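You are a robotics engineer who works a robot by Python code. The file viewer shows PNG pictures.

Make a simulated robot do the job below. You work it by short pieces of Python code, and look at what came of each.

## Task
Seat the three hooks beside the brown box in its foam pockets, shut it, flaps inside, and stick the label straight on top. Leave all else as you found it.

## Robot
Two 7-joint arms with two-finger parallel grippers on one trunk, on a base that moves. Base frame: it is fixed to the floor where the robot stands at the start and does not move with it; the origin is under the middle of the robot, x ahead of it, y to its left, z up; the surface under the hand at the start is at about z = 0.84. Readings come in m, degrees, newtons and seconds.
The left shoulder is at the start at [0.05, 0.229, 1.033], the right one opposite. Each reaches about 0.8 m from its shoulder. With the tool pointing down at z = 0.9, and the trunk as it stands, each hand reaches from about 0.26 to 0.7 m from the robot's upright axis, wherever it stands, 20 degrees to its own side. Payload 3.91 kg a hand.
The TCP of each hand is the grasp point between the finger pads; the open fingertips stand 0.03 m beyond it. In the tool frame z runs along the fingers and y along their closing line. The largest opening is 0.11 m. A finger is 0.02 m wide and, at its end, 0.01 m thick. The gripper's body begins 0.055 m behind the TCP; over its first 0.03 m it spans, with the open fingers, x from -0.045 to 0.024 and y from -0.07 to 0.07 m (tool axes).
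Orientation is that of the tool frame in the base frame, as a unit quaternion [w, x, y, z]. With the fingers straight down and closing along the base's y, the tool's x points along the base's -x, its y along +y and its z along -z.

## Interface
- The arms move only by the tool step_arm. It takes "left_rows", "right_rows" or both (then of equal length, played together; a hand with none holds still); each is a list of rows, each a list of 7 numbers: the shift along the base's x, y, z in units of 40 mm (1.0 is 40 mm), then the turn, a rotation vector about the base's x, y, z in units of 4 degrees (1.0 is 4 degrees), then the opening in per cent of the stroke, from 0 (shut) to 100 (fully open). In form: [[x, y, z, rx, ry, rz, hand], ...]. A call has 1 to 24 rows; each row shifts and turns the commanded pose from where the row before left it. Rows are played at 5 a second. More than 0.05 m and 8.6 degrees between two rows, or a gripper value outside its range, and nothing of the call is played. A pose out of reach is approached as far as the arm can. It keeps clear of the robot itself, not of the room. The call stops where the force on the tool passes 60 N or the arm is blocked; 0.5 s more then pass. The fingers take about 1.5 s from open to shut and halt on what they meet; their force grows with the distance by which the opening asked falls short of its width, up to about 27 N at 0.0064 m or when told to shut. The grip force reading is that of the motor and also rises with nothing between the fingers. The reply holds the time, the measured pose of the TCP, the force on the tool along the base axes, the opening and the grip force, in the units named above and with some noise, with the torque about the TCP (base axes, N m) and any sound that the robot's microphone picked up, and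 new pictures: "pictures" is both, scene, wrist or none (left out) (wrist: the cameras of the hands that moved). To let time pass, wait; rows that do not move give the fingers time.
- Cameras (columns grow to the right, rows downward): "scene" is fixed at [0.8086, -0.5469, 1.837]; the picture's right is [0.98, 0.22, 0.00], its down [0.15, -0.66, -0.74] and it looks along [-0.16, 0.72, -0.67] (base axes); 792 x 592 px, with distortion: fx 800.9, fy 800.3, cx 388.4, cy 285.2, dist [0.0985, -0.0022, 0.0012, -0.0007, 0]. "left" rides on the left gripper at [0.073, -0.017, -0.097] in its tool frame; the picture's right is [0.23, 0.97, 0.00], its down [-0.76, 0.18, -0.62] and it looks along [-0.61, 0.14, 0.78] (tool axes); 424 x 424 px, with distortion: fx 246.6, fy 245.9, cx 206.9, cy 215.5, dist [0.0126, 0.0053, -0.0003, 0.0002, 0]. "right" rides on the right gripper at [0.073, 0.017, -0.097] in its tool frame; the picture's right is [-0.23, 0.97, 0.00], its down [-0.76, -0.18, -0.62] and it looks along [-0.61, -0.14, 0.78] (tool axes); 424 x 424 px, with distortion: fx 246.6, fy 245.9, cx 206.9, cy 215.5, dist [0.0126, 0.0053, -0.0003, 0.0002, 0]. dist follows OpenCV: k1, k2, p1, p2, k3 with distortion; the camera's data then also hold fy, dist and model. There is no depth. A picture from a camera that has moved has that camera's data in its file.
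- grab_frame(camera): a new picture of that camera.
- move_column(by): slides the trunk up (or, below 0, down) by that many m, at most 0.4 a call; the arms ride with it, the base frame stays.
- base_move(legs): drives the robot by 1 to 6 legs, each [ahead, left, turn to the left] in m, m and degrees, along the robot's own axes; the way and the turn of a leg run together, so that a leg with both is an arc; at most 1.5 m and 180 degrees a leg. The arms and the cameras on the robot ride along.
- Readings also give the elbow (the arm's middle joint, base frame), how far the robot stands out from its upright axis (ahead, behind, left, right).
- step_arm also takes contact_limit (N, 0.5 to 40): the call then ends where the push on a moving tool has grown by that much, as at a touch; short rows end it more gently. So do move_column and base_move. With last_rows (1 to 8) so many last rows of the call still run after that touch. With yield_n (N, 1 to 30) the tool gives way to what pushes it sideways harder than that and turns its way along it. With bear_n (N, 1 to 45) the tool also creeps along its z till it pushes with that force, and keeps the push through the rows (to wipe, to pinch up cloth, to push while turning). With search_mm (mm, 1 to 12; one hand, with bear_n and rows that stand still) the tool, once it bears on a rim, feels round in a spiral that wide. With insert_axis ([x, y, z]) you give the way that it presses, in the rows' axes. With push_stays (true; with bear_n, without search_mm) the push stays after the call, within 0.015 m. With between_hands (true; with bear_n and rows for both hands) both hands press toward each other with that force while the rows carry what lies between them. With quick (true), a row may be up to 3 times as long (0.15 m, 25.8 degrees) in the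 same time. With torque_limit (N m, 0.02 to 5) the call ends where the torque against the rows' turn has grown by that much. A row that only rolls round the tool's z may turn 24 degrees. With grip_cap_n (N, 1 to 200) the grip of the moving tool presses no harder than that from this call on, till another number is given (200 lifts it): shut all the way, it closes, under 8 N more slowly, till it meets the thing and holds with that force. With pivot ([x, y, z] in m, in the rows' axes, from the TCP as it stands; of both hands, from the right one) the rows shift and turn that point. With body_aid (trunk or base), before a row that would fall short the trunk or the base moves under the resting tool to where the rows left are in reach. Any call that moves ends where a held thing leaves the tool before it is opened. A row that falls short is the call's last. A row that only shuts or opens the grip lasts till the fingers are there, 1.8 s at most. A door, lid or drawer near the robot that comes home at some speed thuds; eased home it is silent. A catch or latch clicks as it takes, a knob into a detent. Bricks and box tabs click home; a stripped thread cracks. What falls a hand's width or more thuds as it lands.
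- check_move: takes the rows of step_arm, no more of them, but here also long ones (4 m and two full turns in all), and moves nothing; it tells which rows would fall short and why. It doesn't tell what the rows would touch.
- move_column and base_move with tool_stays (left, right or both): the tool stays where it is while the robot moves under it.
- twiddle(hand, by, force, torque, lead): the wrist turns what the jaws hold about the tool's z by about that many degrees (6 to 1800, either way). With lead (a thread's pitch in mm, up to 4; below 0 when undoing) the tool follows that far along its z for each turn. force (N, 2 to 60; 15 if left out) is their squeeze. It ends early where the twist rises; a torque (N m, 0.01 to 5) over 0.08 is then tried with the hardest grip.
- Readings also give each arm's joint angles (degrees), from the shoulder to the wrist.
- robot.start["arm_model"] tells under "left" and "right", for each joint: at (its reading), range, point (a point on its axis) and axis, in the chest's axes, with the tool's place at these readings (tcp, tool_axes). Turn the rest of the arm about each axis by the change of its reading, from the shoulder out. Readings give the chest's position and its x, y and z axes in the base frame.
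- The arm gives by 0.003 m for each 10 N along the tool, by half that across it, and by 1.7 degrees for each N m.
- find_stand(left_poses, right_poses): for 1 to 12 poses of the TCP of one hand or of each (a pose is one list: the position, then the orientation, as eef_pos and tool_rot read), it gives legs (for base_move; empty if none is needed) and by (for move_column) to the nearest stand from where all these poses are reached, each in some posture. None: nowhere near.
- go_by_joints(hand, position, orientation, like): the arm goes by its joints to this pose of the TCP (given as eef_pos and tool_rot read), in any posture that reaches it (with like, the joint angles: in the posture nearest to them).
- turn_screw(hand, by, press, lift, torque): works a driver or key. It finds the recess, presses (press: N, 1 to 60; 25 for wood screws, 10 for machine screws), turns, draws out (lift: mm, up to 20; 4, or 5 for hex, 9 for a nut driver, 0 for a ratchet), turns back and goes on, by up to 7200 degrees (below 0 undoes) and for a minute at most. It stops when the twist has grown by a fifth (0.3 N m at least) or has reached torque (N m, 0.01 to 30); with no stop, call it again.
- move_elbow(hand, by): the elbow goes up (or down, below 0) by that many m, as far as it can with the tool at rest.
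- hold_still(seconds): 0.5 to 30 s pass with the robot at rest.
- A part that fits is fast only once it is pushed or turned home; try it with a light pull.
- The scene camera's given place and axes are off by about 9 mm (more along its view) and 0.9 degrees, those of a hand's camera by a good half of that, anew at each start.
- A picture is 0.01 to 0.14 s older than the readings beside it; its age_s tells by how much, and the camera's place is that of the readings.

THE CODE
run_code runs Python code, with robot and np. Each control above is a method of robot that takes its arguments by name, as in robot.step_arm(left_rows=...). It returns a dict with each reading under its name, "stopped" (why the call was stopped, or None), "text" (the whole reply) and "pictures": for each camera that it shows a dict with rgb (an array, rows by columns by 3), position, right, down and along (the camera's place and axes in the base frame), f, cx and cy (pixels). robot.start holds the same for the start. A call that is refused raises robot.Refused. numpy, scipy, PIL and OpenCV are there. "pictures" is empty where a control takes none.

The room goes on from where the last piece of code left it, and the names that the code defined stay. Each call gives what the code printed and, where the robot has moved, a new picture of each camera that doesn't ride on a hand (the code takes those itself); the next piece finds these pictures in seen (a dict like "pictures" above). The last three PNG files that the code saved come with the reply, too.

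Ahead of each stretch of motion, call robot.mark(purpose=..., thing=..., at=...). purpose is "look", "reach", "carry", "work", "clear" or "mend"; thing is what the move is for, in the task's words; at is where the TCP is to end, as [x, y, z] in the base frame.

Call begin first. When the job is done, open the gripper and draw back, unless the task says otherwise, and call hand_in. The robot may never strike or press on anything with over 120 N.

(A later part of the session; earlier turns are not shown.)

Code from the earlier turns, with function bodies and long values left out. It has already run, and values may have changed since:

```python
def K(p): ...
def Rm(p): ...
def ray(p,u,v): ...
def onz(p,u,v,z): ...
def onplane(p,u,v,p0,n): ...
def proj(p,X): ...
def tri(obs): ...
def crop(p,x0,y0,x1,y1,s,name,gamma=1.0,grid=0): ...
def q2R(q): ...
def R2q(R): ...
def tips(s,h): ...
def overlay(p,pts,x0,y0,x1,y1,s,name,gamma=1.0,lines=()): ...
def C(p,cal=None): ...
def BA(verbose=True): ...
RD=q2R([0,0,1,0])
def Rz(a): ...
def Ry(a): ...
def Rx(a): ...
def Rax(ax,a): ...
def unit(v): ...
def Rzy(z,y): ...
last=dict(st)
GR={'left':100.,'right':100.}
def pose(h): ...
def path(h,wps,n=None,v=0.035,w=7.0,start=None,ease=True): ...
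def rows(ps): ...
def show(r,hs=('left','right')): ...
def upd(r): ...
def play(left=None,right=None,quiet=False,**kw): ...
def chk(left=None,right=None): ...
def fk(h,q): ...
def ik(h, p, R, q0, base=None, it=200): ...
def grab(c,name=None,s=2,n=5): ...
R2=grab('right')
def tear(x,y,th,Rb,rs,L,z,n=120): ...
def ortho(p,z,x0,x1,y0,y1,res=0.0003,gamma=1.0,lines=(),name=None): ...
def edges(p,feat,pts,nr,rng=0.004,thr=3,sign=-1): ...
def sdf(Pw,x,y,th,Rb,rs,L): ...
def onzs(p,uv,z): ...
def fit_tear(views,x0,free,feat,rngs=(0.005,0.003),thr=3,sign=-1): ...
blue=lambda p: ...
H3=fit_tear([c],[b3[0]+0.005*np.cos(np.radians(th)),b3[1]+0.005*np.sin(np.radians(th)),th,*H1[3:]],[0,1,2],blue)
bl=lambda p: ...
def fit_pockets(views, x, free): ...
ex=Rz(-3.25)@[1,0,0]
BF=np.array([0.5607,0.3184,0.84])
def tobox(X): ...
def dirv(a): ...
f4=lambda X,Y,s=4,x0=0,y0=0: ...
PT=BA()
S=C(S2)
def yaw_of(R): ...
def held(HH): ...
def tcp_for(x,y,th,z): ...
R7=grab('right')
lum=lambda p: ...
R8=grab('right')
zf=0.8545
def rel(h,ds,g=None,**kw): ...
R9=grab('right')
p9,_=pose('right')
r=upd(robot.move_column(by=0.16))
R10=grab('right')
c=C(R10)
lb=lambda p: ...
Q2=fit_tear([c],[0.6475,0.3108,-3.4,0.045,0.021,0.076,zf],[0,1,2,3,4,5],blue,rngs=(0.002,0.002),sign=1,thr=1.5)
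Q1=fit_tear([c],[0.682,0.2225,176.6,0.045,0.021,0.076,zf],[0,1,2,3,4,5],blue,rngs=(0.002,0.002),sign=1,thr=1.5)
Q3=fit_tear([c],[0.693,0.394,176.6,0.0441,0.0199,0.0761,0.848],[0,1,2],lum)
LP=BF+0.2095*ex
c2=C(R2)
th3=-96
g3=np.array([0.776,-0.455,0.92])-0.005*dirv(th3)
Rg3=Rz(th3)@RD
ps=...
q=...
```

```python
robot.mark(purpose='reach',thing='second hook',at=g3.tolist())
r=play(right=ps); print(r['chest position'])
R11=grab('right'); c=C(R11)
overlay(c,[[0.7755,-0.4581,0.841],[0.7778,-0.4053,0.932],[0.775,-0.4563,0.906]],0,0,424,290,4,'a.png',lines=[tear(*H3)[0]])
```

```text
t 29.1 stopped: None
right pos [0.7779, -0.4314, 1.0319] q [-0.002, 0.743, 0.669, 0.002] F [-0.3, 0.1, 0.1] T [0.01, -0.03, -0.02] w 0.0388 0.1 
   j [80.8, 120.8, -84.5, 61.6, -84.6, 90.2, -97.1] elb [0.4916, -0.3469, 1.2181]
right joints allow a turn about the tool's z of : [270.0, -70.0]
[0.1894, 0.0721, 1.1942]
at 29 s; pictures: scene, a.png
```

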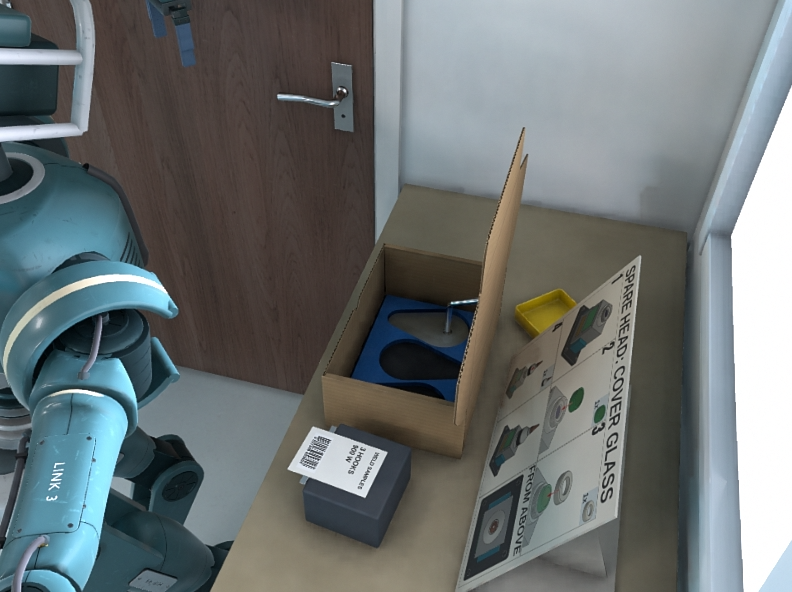

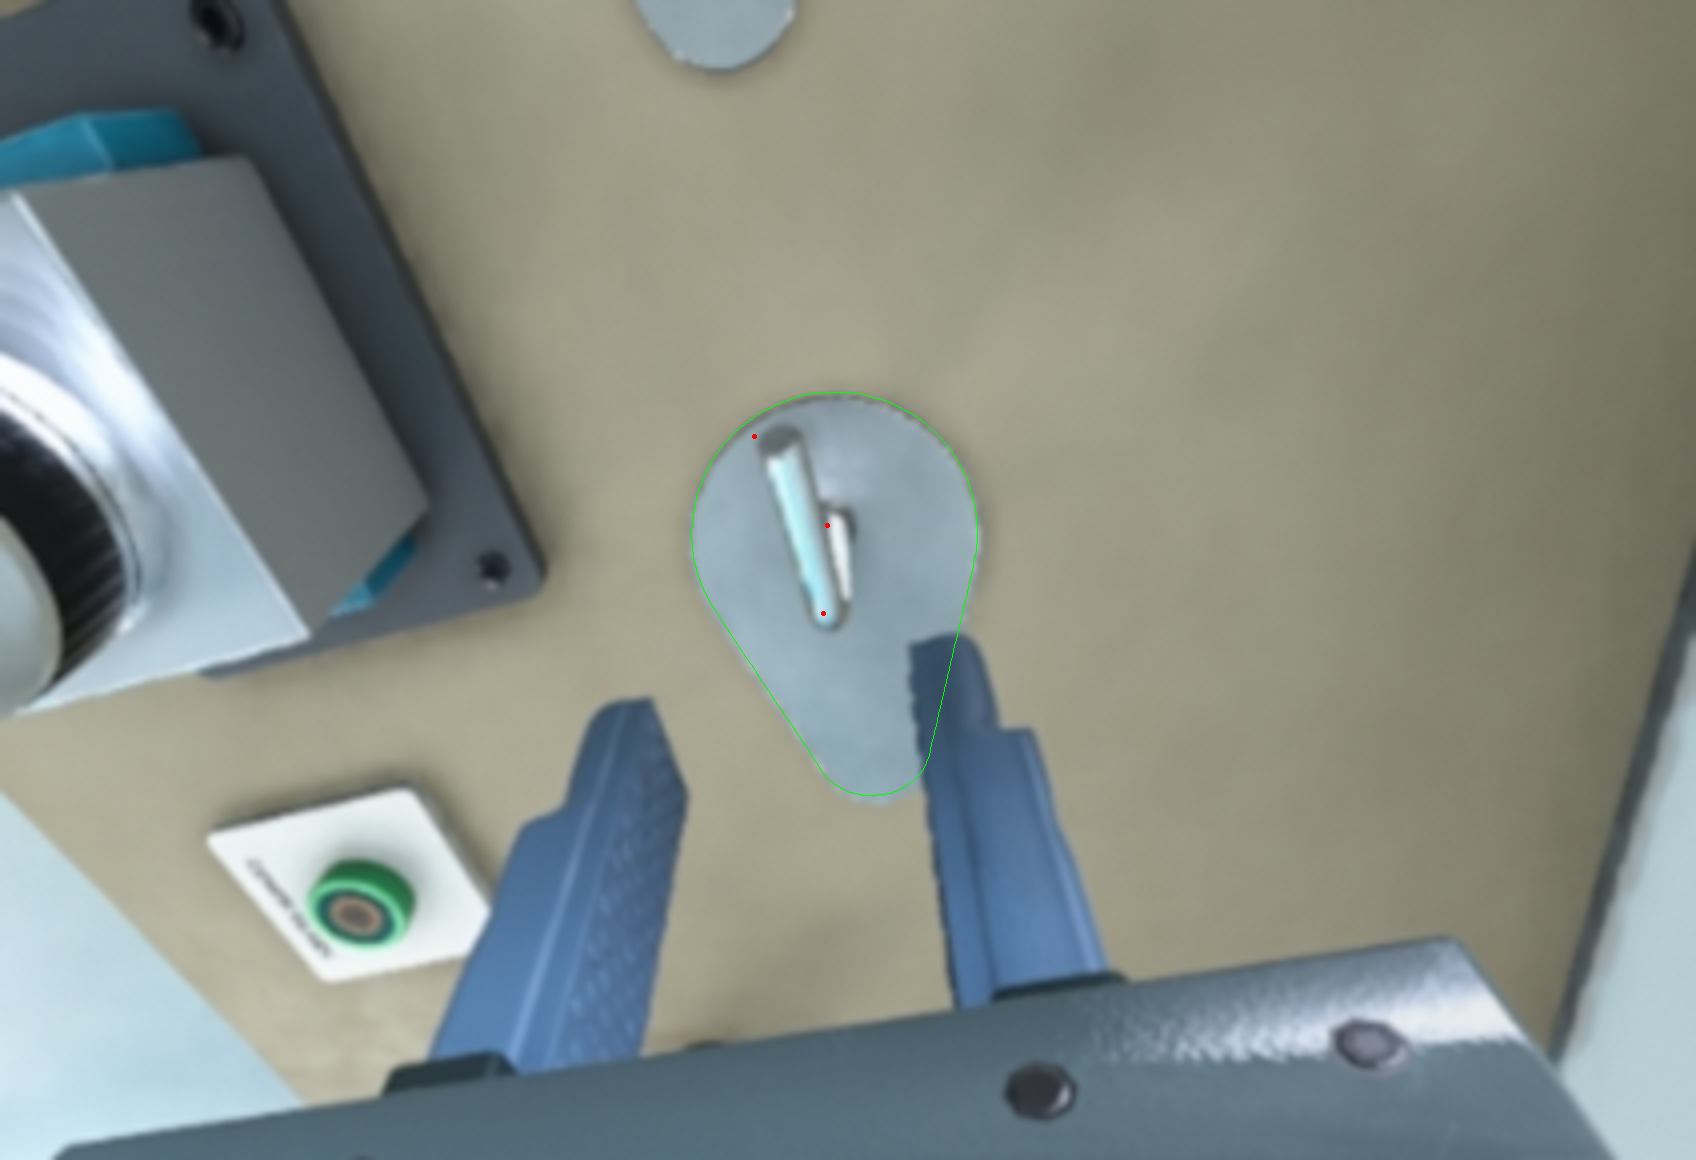

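```python
bmr=lambda p:p['rgb'][...,2].astype(float)-p['rgb'][...,0]
H3=fit_tear([c],[*H3[:3],0.0441,0.0199,0.0761,0.841],[0,1,2],bmr,thr=2)
b,k,e=onz(c,*f4(833,522),0.841),onz(c,*f4(830,610),0.906),onz(c,*f4(778,440),0.932);print(b,k,e)
th3=(H3[2]+np.degrees(np.arctan2(*(k-e)[[1,0]])))/2; print(th3)
Rg3=Rz(th3)@RD; g3=np.array([k[0],k[1],0.917])-0.005*dirv(th3)-0.001*Rg3[:,1]; print(g3)
r=play(right=path('right',[(g3+[0,0,0.05],Rg3,32),(g3,Rg3,25)],v=0.025))
R12=grab('right','a.png',2)
if not r['stopped'] and np.linalg.norm(r['right_contact_force'])<3:
    r=rel('right',[(0,0,0)],g=0); zg=r['right_eef_pos'][2]
    R13=grab('right','b.png',2)
```

```text
[  0.7753  -0.4666 -96.8902   0.0441   0.0199   0.0761   0.841 ] [91] med 0.14
[ 0.7775 -0.4577  0.841 ] [ 0.7768 -0.456   0.906 ] [ 0.782  -0.4074  0.932 ]
-96.48629719041938
[ 0.7764 -0.4509  0.917 ]
t 30.9 stopped: None
right pos [0.7772, -0.4495, 0.9173] q [0.002, 0.747, 0.665, -0.003] F [0.2, -0.6, -0.3] T [0.03, 0.0, 0.0] w 0.0278 0.1 
   j [93.4, 117.1, -110.2, 53.9, -81.4, 75.1, -101.5] elb [0.5095, -0.3413, 1.1805]
right joints allow a turn about the tool's z of : [280.0, -70.0]
t 31.6 stopped: None
right pos [0.7772, -0.4496, 0.9173] q [0.003, 0.747, 0.665, -0.004] F [-0.4, 0.2, -0.5] T [0.02, 0.02, 0.0] w 0.0096 26.5 
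   j [93.4, 117.1, -110.3, 53.9, -81.4, 75.2, -101.5] elb [0.508, -0.341, 1.1803]
left_mean force : [0.09, -0.09, 0.1]
right_mean force : [0.31, -0.05, 0.12]
right joints allow a turn about the tool's z of : [280.0, -70.0]
at 32 s; pictures: scene, a.png, b.png
```

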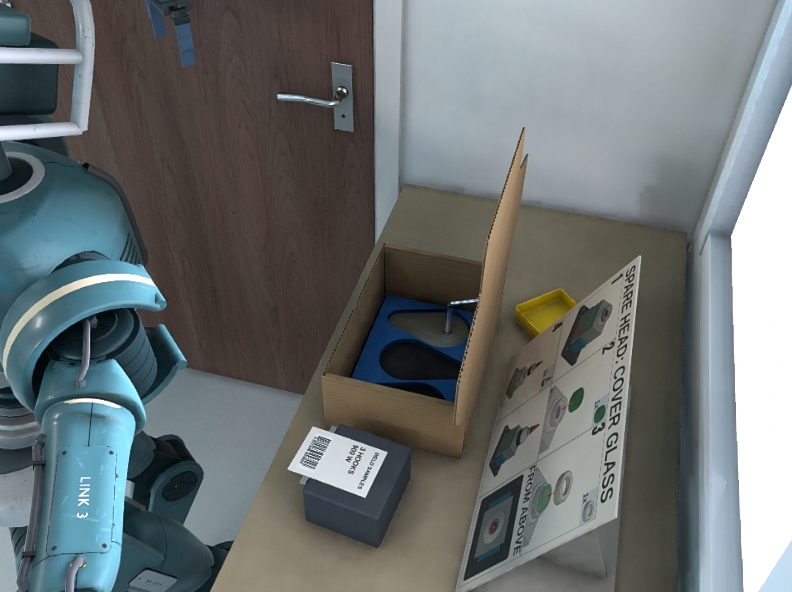

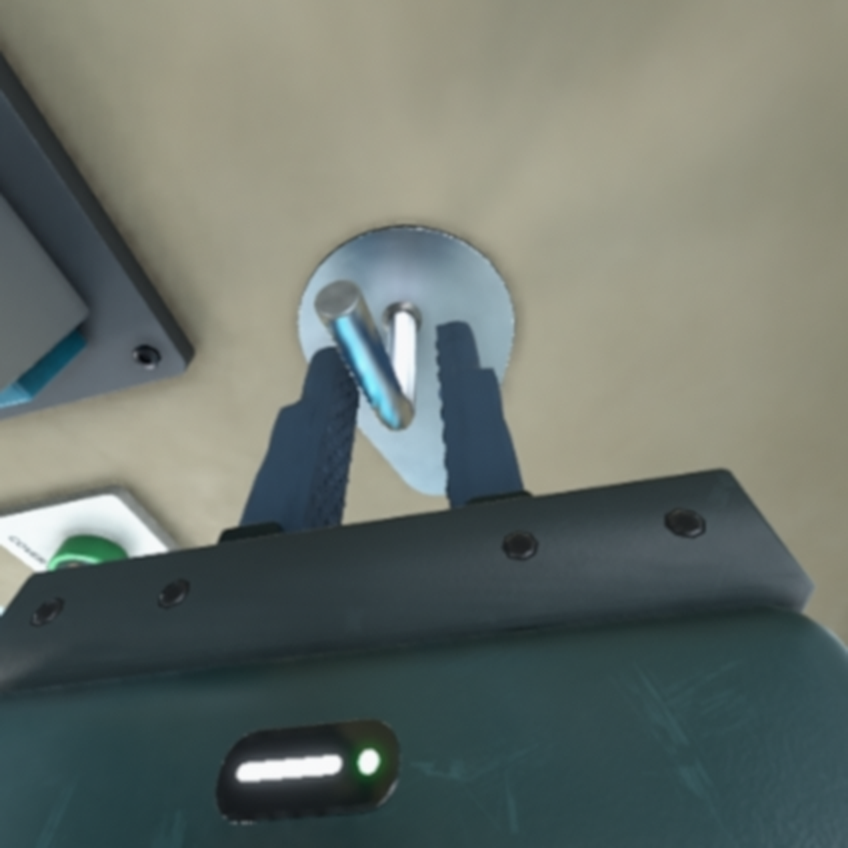

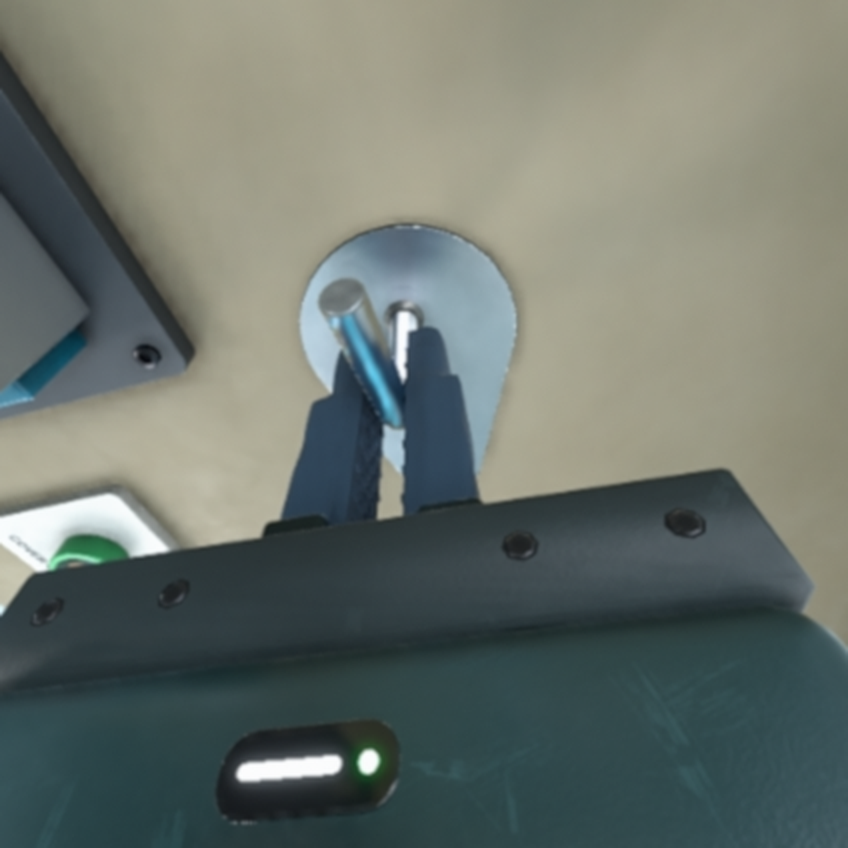

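```python
c=C(R13); dz=zg-0.841
HH=fit_tear([c],[*H3[:6],0.841],[0,1,2],bmr,rngs=(0.003,0.002),thr=2)
off,dth,offt=held(HH); print(off,dth,offt)
pt,Rt=tcp_for(0.648,0.311,-3.75,0.868); print(pt)
ps=path('right',[(g3+[0,0.005,0.06],None,0),((0.76,-0.33,1.06),Rz(-88)@RD,0),((0.675,-0.08,1.08),Rz(-58)@RD,0),((0.62,0.19,1.07),Rz(-15)@RD,0),((pt[0],pt[1]-0.012,1.02),Rt,0),(pt,Rt,0)],v=0.036)
robot.mark(purpose='carry',thing='second hook',at=(pt-[0,0,0.02]).tolist())
print(len(ps))
def thin(ps,n=24):
    idx=np.unique(np.linspace(0,len(ps)-1,min(n+1,len(ps))).round().astype(int)); return [ps[i] for i in idx]
rc=chk(right=thin(ps))
if 'every row' in rc['text']:
    r=play(right=ps)
    R14=grab('right'); c=C(R14); p14,R14r=pose('right')
    HH=fit_tear([c],[0.648,0.311,-3.75,*H3[3:6],p14[2]-dz],[0,1,2],lum)
    crop(R14,0,0,424,290,4,'b.png',0.6)
    ortho(c,zf,0.54,0.8,0.14,0.5,0.0003,0.6,[tear(*q)[0] for q in (Q1,Q2,[*Q3[:3],*Q1[3:]])],'a.png')
```

```text
[  0.7765  -0.468  -97.0191   0.0441   0.0199   0.0761   0.841 ] [85] med 0.09
[ 0.0184  0.0014 -0.0763] -0.37206676015269124 [-0.0176  0.0015  0.0765]
[0.6303 0.3106 0.9445]
30
every row is in reach
t 38.5 stopped: None
right pos [0.6304, 0.3111, 0.942] q [-0.002, 0.032, 0.999, 0.0] F [-1.1, -0.1, -1.3] T [0.03, 0.04, 0.0] w 0.0096 27.2 
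   j [74.8, 36.1, -80.4, 95.7, -101.8, 91.6, -72.2] elb [0.6844, 0.0114, 1.1275]
right joints allow a turn about the tool's z of : [250.0, -100.0]
[ 0.648   0.3087 -3.6886  0.0441  0.0199  0.0761  0.8657] [87] med 0.17
at 38 s; pictures: scene, b.png, a.png
```

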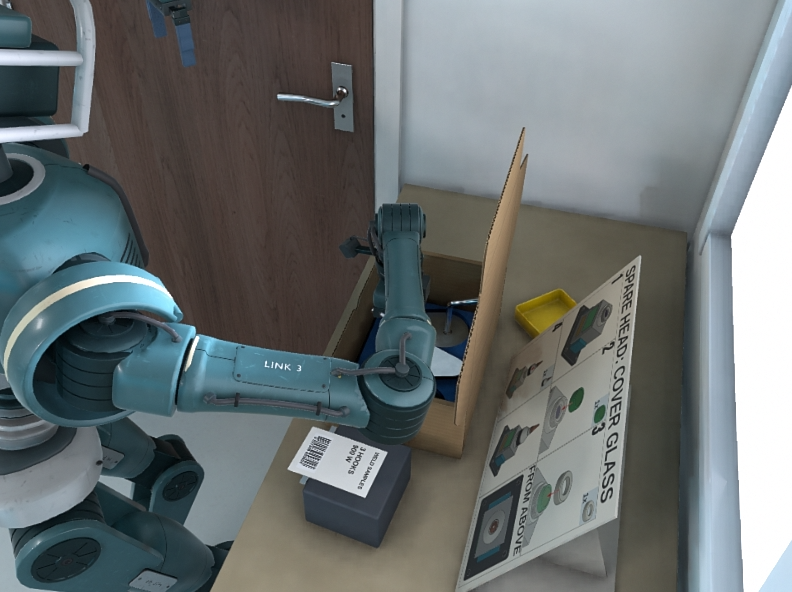

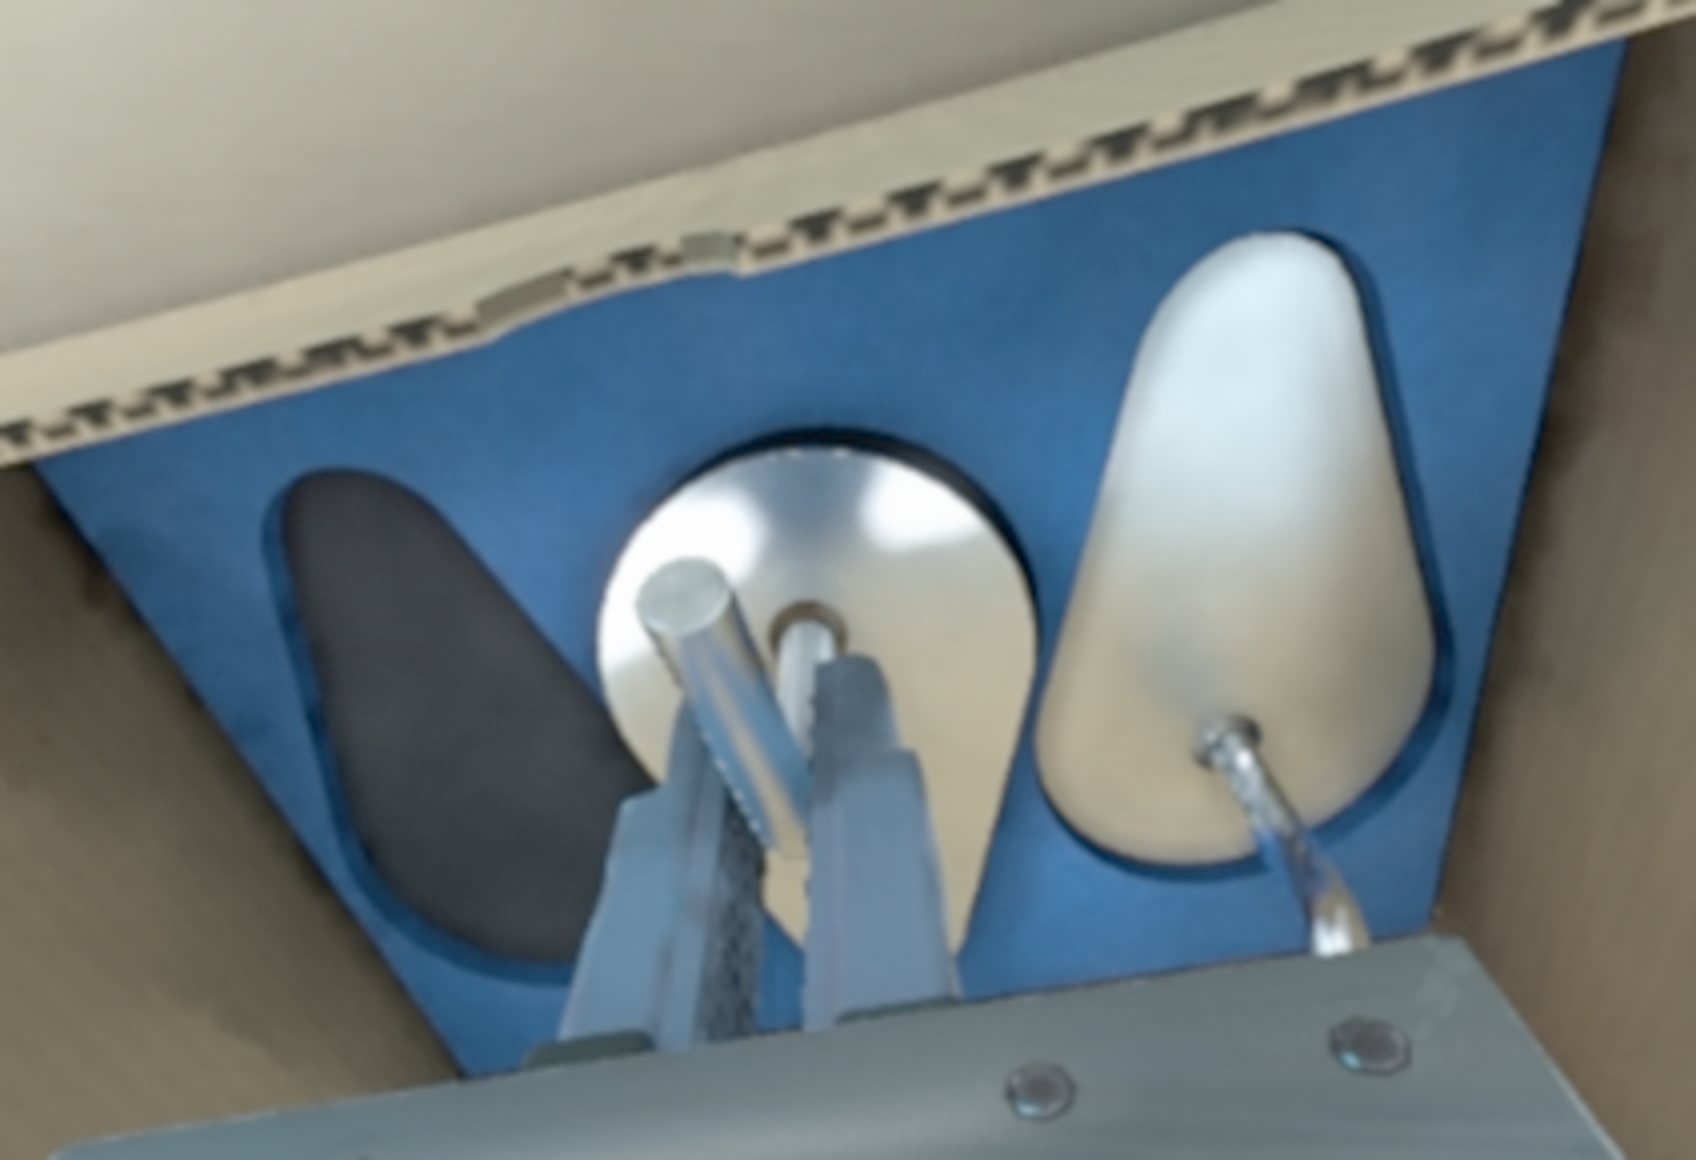

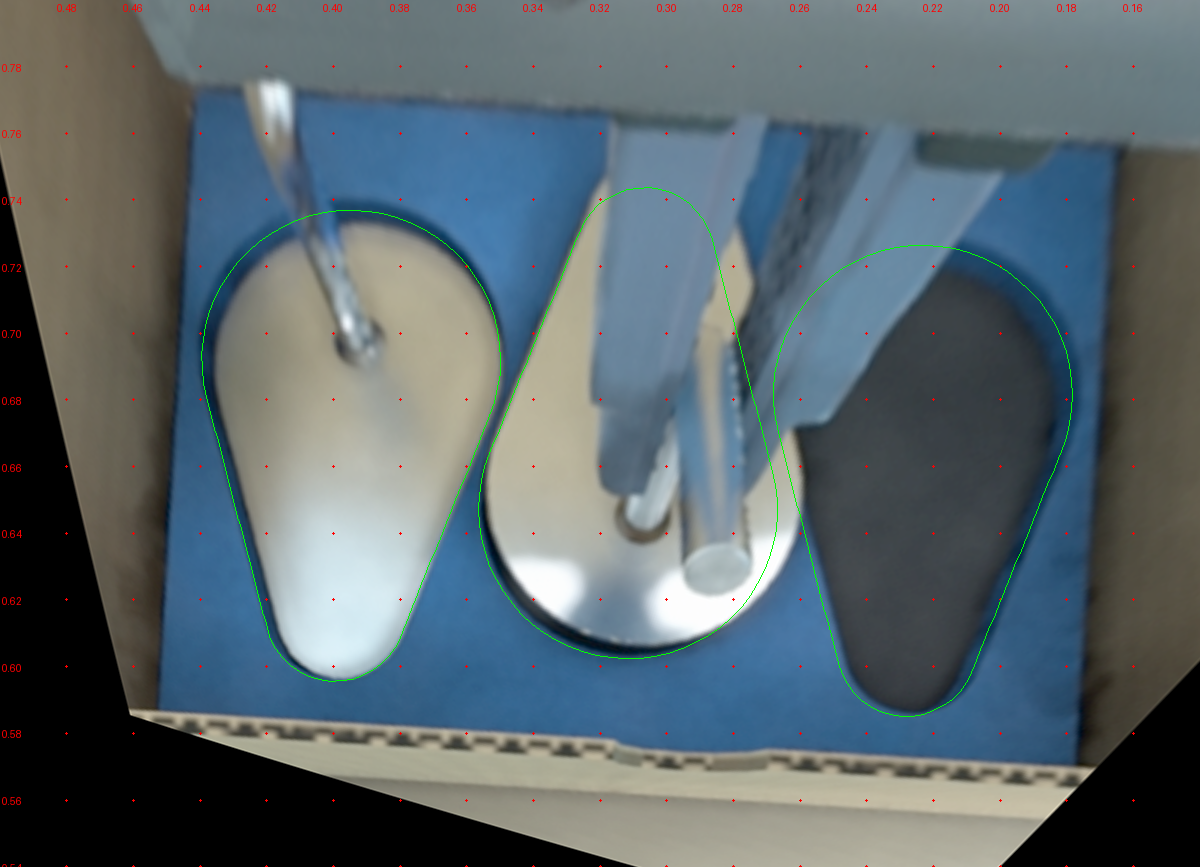

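```python
def measure(ref,tgt):
    Rn=grab('right'); c=C(Rn); p,_=pose('right')
    q=fit_tear([c],ref,[0,1],blue,rngs=(0.002,0.0015),sign=1,thr=1.5)
    h=fit_tear([c],[*tgt[:3],*H3[3:6],p[2]-dz],[0,1,2],lum)
    d=np.array(tgt[:2])+q[:2]-np.array(ref[:2])-h[:2]; print('need',d,tgt[2]-h[2]); return d,tgt[2]-h[2],Rn
d,a,_=measure(Q1,Q2)
r=rel('right',[(d[0],d[1],-0.003),(0,0,-0.003)])
d,a,R15=measure(Q1,Q2)
if np.linalg.norm(d)<0.003:
    d=d*0.8
    r=rel('right',[(d[0],d[1],-0.001)]+[(0,0,-0.003)]*4+[(0,0,-0.002)],contact_limit=9)
R16=grab('right'); crop(R16,0,0,424,290,4,'b.png',0.6); print(last['right_eef_pos'][2]-dz)
```

```text
[  0.6823   0.2212 176.2308   0.0448   0.021    0.0756   0.8545] [83] med 0.2
[ 0.648   0.3087 -3.6894  0.0441  0.0199  0.0761  0.8657] [88] med 0.19
need [0.    0.001] -0.05990268019142375
t 39.2 stopped: None
right pos [0.63, 0.3109, 0.9367] q [-0.003, 0.027, 1.0, 0.001] F [0.3, 0.6, -2.7] T [-0.03, 0.05, -0.05] w 0.0096 27.6 
   j [74.4, 35.9, -80.6, 95.2, -102.2, 91.1, -72.9] elb [0.684, 0.0136, 1.1252]
right joints allow a turn about the tool's z of : [250.0, -100.0]
[  0.6817   0.222  176.2308   0.0448   0.021    0.0756   0.8545] [93] med 0.08
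[ 0.6473  0.3098 -3.4685  0.0441  0.0199  0.0761  0.8604] [89] med 0.11
need [0.0001 0.0006] -0.2808312059327993
t 40.7 stopped: None
right pos [0.6296, 0.3116, 0.9234] q [0.002, 0.028, 1.0, 0.0] F [-1.9, -1.1, 2.0] T [-0.1, -0.27, -0.04] w 0.0096 26.8 
   j [73.3, 35.4, -81.5, 94.6, -103.8, 89.8, -72.7] elb [0.6829, 0.0137, 1.1197]
right joints allow a turn about the tool's z of : [260.0, -100.0]
0.8471
at 41 s; pictures: scene, b.png
```

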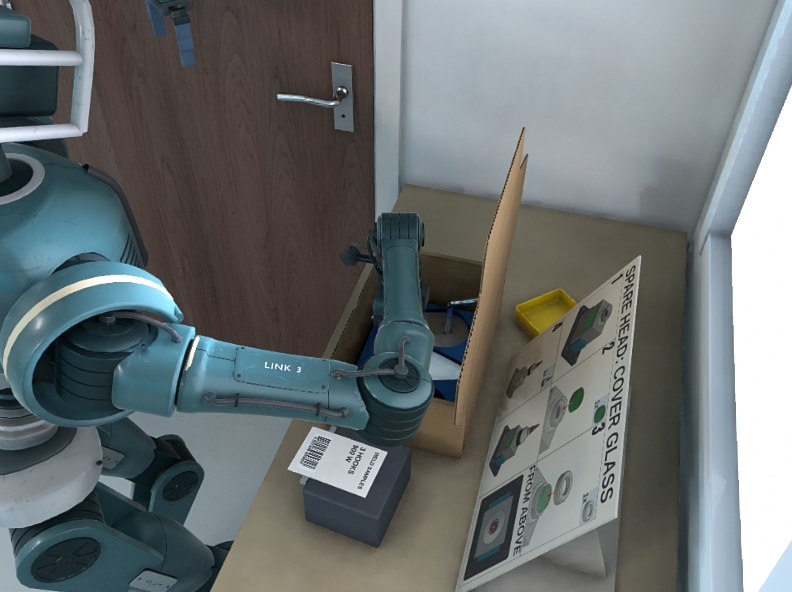

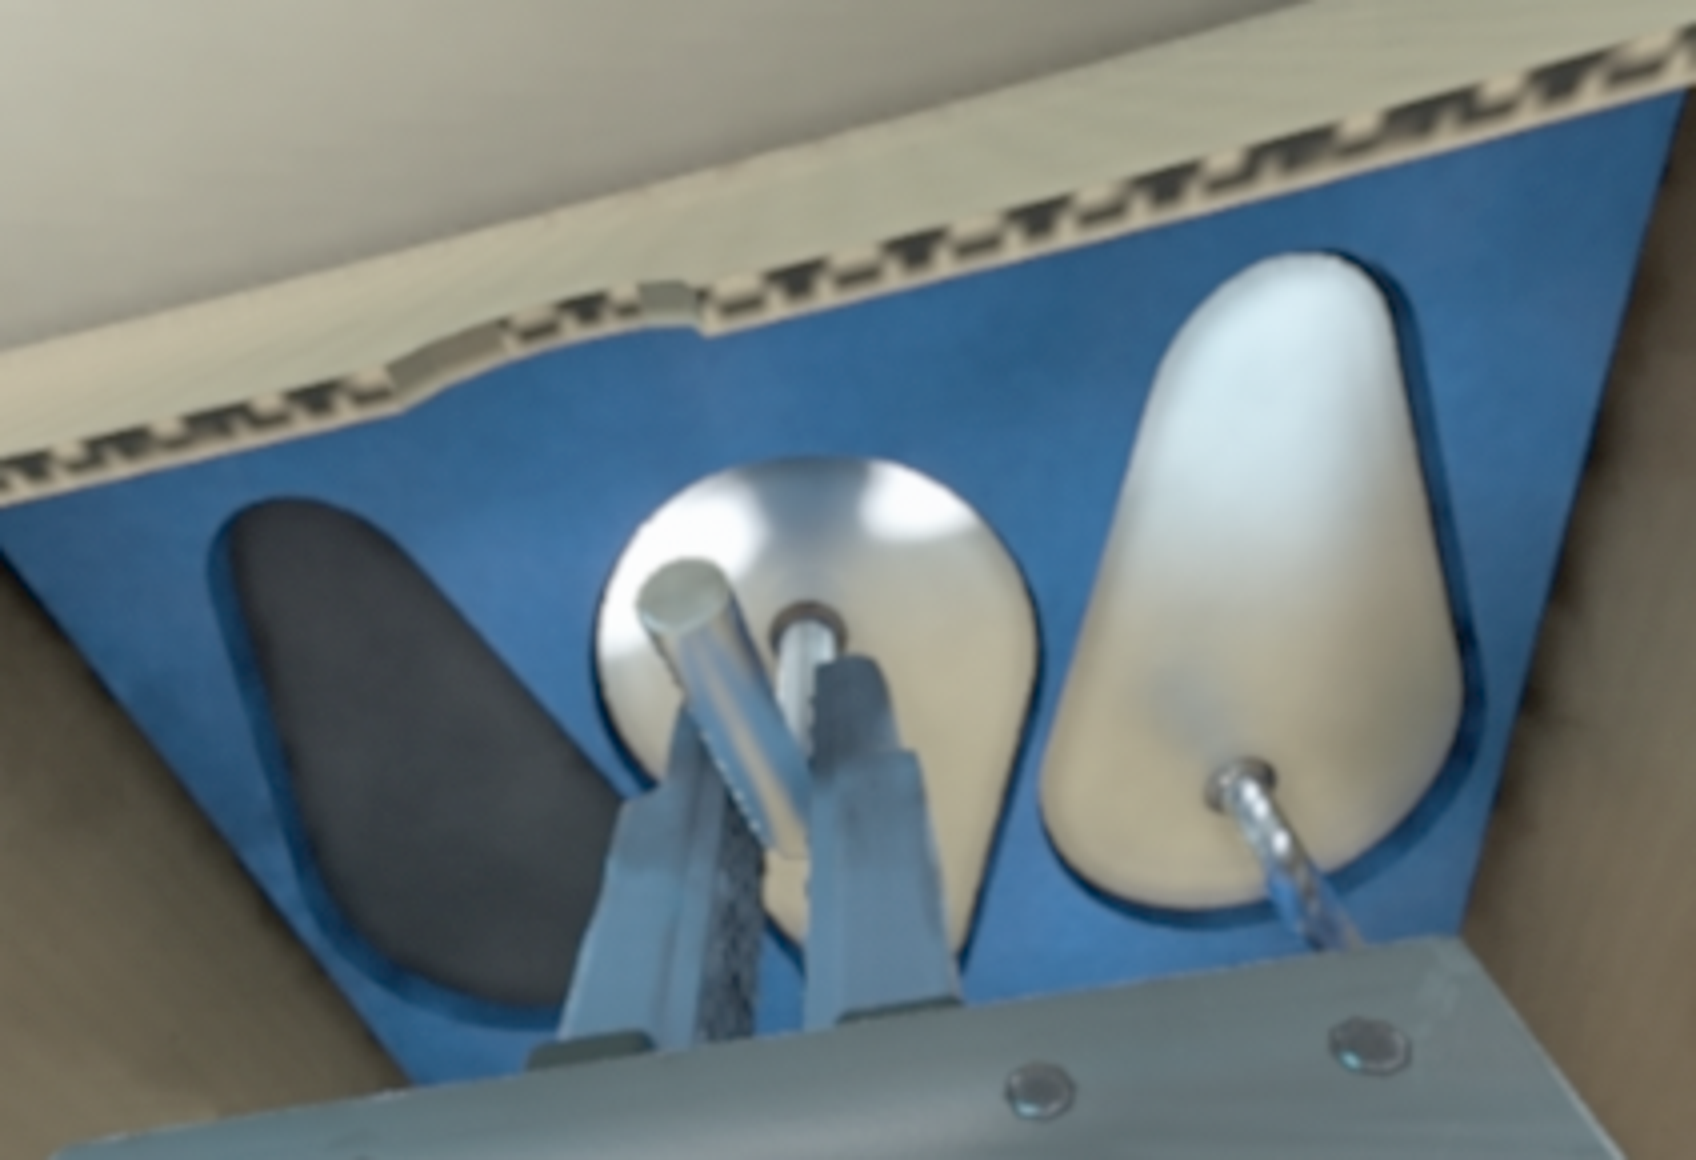

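```python
robot.mark(purpose='clear',thing='second hook',at=[0.63,0.311,1.0])
r=rel('right',[(0,0,0)],g=32)
th2=-103.5; k=np.array([0.8135,-0.2498,0.914]); g2=k-0.005*dirv(th2); Rg2=Rz(th2-180)@RD
p,_=pose('right')
ps=path('right',[(p+[0,0,0.07],None,34),((0.63,0.19,1.04),Rz(-60)@RD,36),((0.645,0.02,1.045),Rz(-135)@RD,36),((0.73,-0.14,1.035),Rz(-215)@RD,36),(g2+[0,0,0.075],Rg2,36)],v=0.035,w=8.3)
print(len(ps)); rc=chk(right=thin(ps))
if 'every row' in rc['text']:
    robot.mark(purpose='reach',thing='third hook',at=g2.tolist())
    r=play(right=ps)
    R17=grab('right'); c=C(R17)
    H2=fit_tear([c],[0.812,-0.258,-104,*H3[3:6],0.841],[0,1,2],bmr,thr=2)
    overlay(c,[PT['h2b'],PT['h2k'],PT['h2e']],0,0,424,290,4,'a.png',lines=[tear(*H2)[0]])
```

```text
t 41.9 stopped: None
right pos [0.6296, 0.3115, 0.9233] q [0.002, 0.028, 1.0, -0.001] F [0.8, -0.3, 0.7] T [0.02, -0.04, 0.01] w 0.0354 0.0 
   j [73.4, 35.4, -81.5, 94.7, -103.7, 89.9, -72.7] elb [0.6829, 0.0137, 1.1197]
left_mean force : [0.02, -0.19, -0.2]
right_mean force : [0.14, 0.04, -0.39]
right joints allow a turn about the tool's z of : [260.0, -100.0]
39
every row is in reach
t 50.2 stopped: None
right pos [0.8156, -0.2459, 0.9894] q [-0.006, -0.618, 0.786, 0.001] F [1.5, -0.8, 0.7] T [0.0, 0.02, 0.0] w 0.0389 0.0 
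   j [71.7, 112.9, -83.5, 87.2, -82.6, 80.7, 123.6] elb [0.531, -0.3241, 1.2308]
right joints allow a turn about the tool's z of : [50.0, -290.0]
[   0.8115   -0.258  -104.9305    0.0441    0.0199    0.0761    0.841 ] [90] med 0.15
at 50 s; pictures: scene, a.png
```

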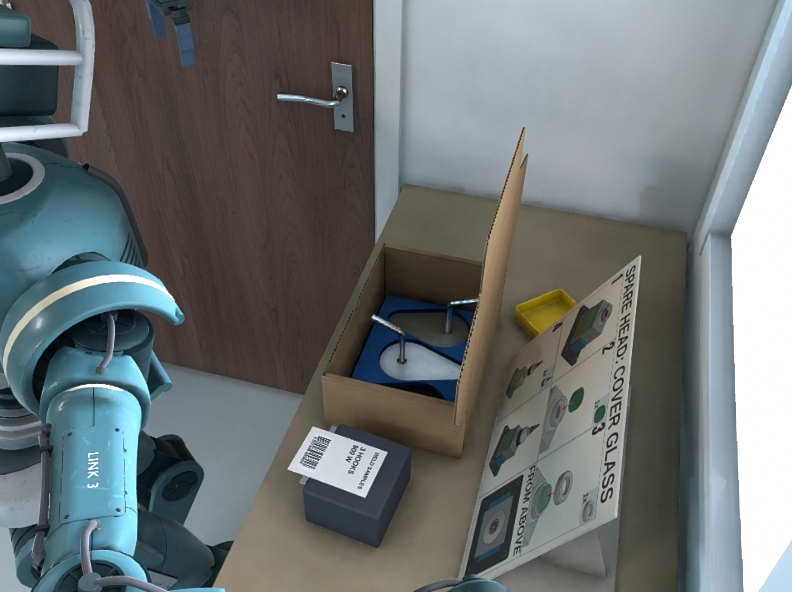

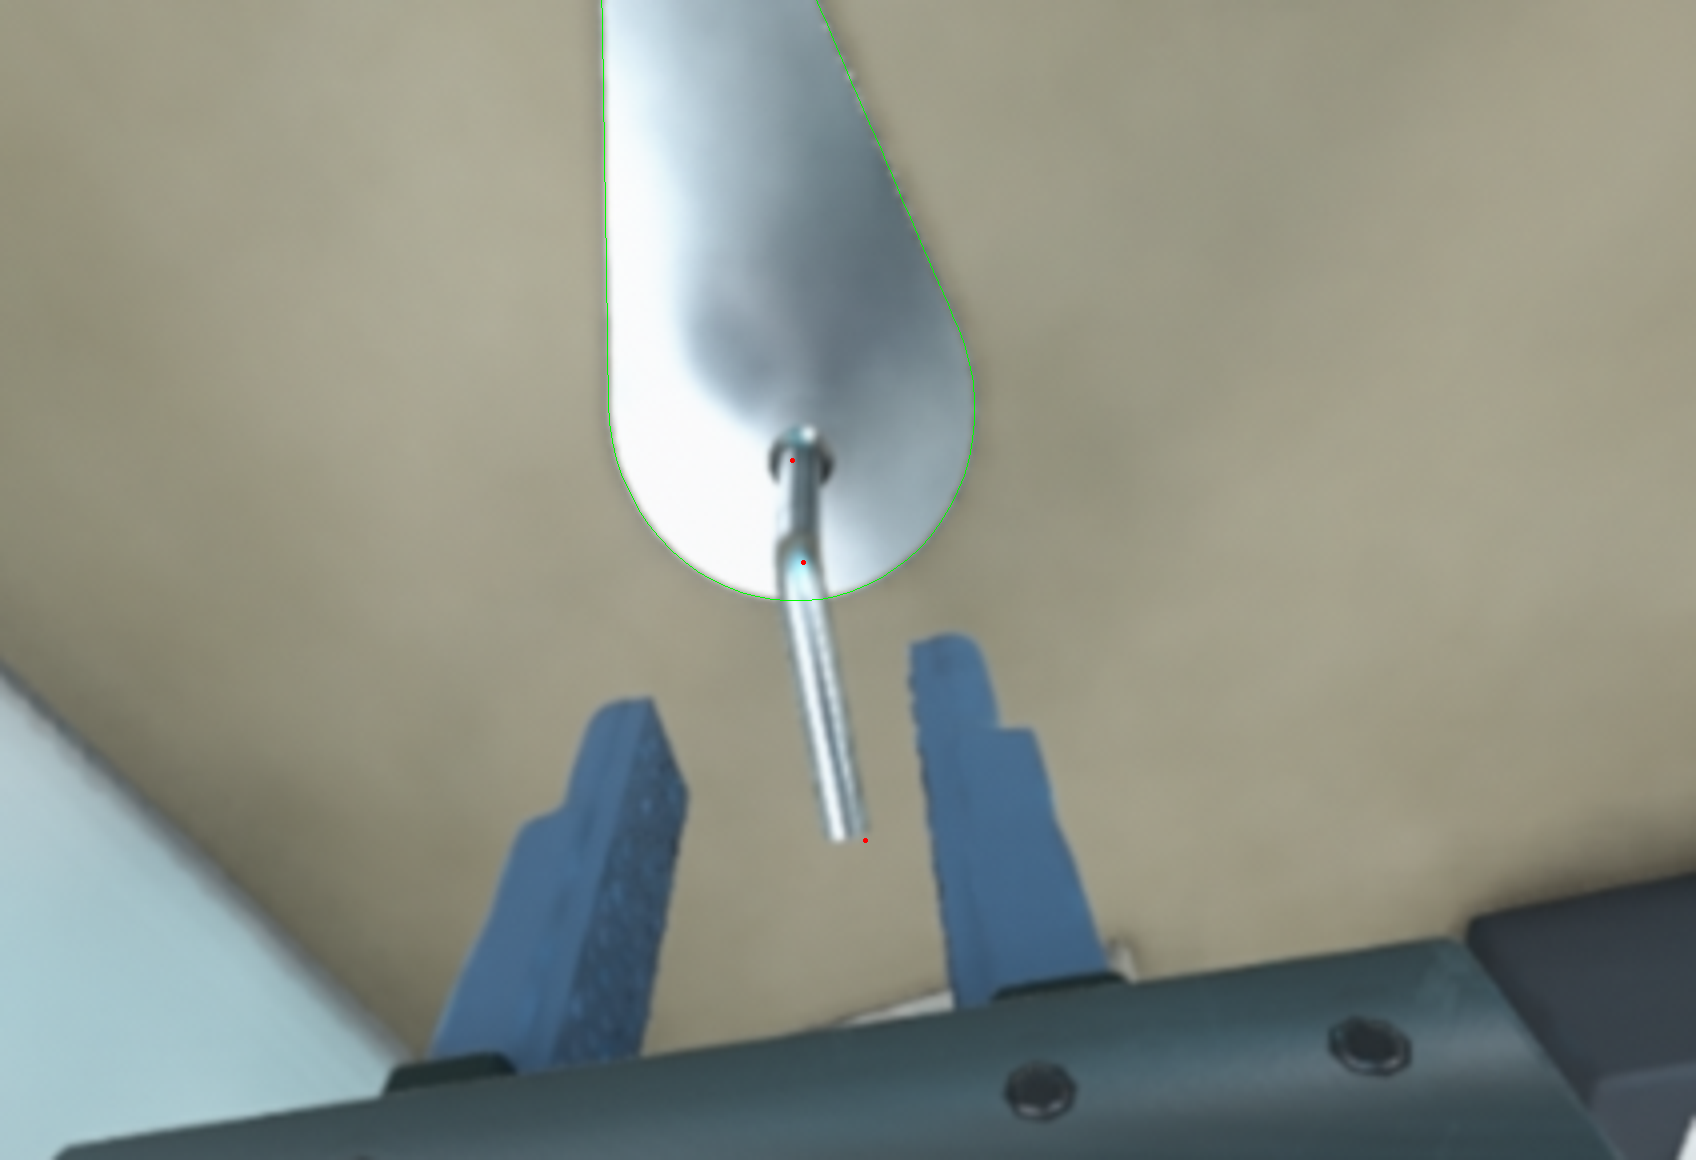

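```python
b,k,e=onz(c,*f4(801,460),0.841),onz(c,*f4(798,560),0.906),onz(c,*f4(846,835),0.932);print(b,k,e)
th2=-104.8; Rg2=Rz(th2-180)@RD; g2=np.array([k[0],k[1],0.915])-0.005*dirv(th2)-0.001*Rg2[:,1]; print(g2)
r=play(right=path('right',[(g2,Rg2,25)],v=0.022))
r=rel('right',[(0,0,0)],g=0); zg=r['right_eef_pos'][2]; dz=zg-0.841
R18=grab('right'); c=C(R18)
HH=fit_tear([c],H2,[0,1,2],bmr,rngs=(0.003,0.002),thr=2)
off,dth,offt=held(HH); print(off,dth,offt)
pt,Rt=tcp_for(0.6818,0.223,176.25,0.868); print(pt)
ps=path('right',[(g2+[0,0,0.03],Rz(3)@Rg2,0),((0.76,-0.19,1.02),Rz(-220)@RD,0),((0.665,-0.03,1.07),Rz(-140)@RD,0),((0.66,0.13,1.07),Rz(-65)@RD,0),((pt[0]-0.003,pt[1]+0.008,1.045),Rt,0),(pt,Rt,0)],v=0.03,w=8.3)
rc=chk(right=thin(ps))
if 'every row' in rc['text'] and 0.007<last['right_gripper_width']<0.012:
    robot.mark(purpose='carry',thing='third hook',at=(pt-[0,0,0.02]).tolist())
    r=play(right=ps)
    R19=grab('right'); c=C(R19); p,_=pose('right')
    HH=fit_tear([c],[*Q1[:3],*H3[3:6],p[2]-dz],[0,1,2],lum)
    crop(R19,0,0,424,290,4,'b.png',0.6)
    ortho(c,zf,0.54,0.8,0.14,0.5,0.0003,0.6,[tear(*q)[0] for q in (Q1,Q2,[*Q3[:3],*Q1[3:]])],'a.png')
```

```text
[ 0.813  -0.2505  0.841 ] [ 0.8127 -0.2504  0.906 ] [ 0.8256 -0.2032  0.932 ]
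[ 0.815  -0.2459  0.915 ]
t 51.9 stopped: None
right pos [0.8152, -0.2451, 0.913] q [0.001, -0.608, 0.794, -0.004] F [0.4, 0.6, -0.1] T [0.02, 0.04, 0.0] w 0.0277 0.0 
   j [69.8, 109.8, -95.0, 85.8, -81.3, 66.4, 124.8] elb [0.5465, -0.3184, 1.2194]
right joints allow a turn about the tool's z of : [50.0, -290.0]
t 52.6 stopped: None
right pos [0.8153, -0.2453, 0.9132] q [0.003, -0.609, 0.793, 0.0] F [0.0, 0.2, 0.7] T [0.04, 0.04, -0.05] w 0.0099 26.9 
   j [70.0, 109.8, -95.2, 85.4, -80.6, 66.4, 124.2] elb [0.5465, -0.3184, 1.2194]
left_mean force : [0.09, -0.2, 0.16]
right_mean force : [-0.1, 0.37, -0.15]
right joints allow a turn about the tool's z of : [50.0, -290.0]
[   0.8116   -0.26   -105.0444    0.0441    0.0199    0.0761    0.841 ] [80] med 0.21
[-0.0151 -0.0002 -0.0722] -180.0912558222807 [0.0155 0.0001 0.0721]
[0.6972 0.2219 0.9401]
every row is in reach
t 61.7 stopped: None
right pos [0.6972, 0.2216, 0.9395] q [-0.002, 0.034, 0.999, -0.001] F [0.0, -0.2, -1.6] T [-0.01, -0.05, -0.02] w 0.0099 26.8 
   j [68.4, 52.5, -73.3, 101.2, -102.6, 91.8, -83.8] elb [0.6918, -0.0831, 1.1254]
right joints allow a turn about the tool's z of : [260.0, -90.0]
[  0.6834   0.2241 176.2163   0.0441   0.0199   0.0761   0.8673] [80] med 0.1
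at 62 s; pictures: scene, b.png, a.png
```

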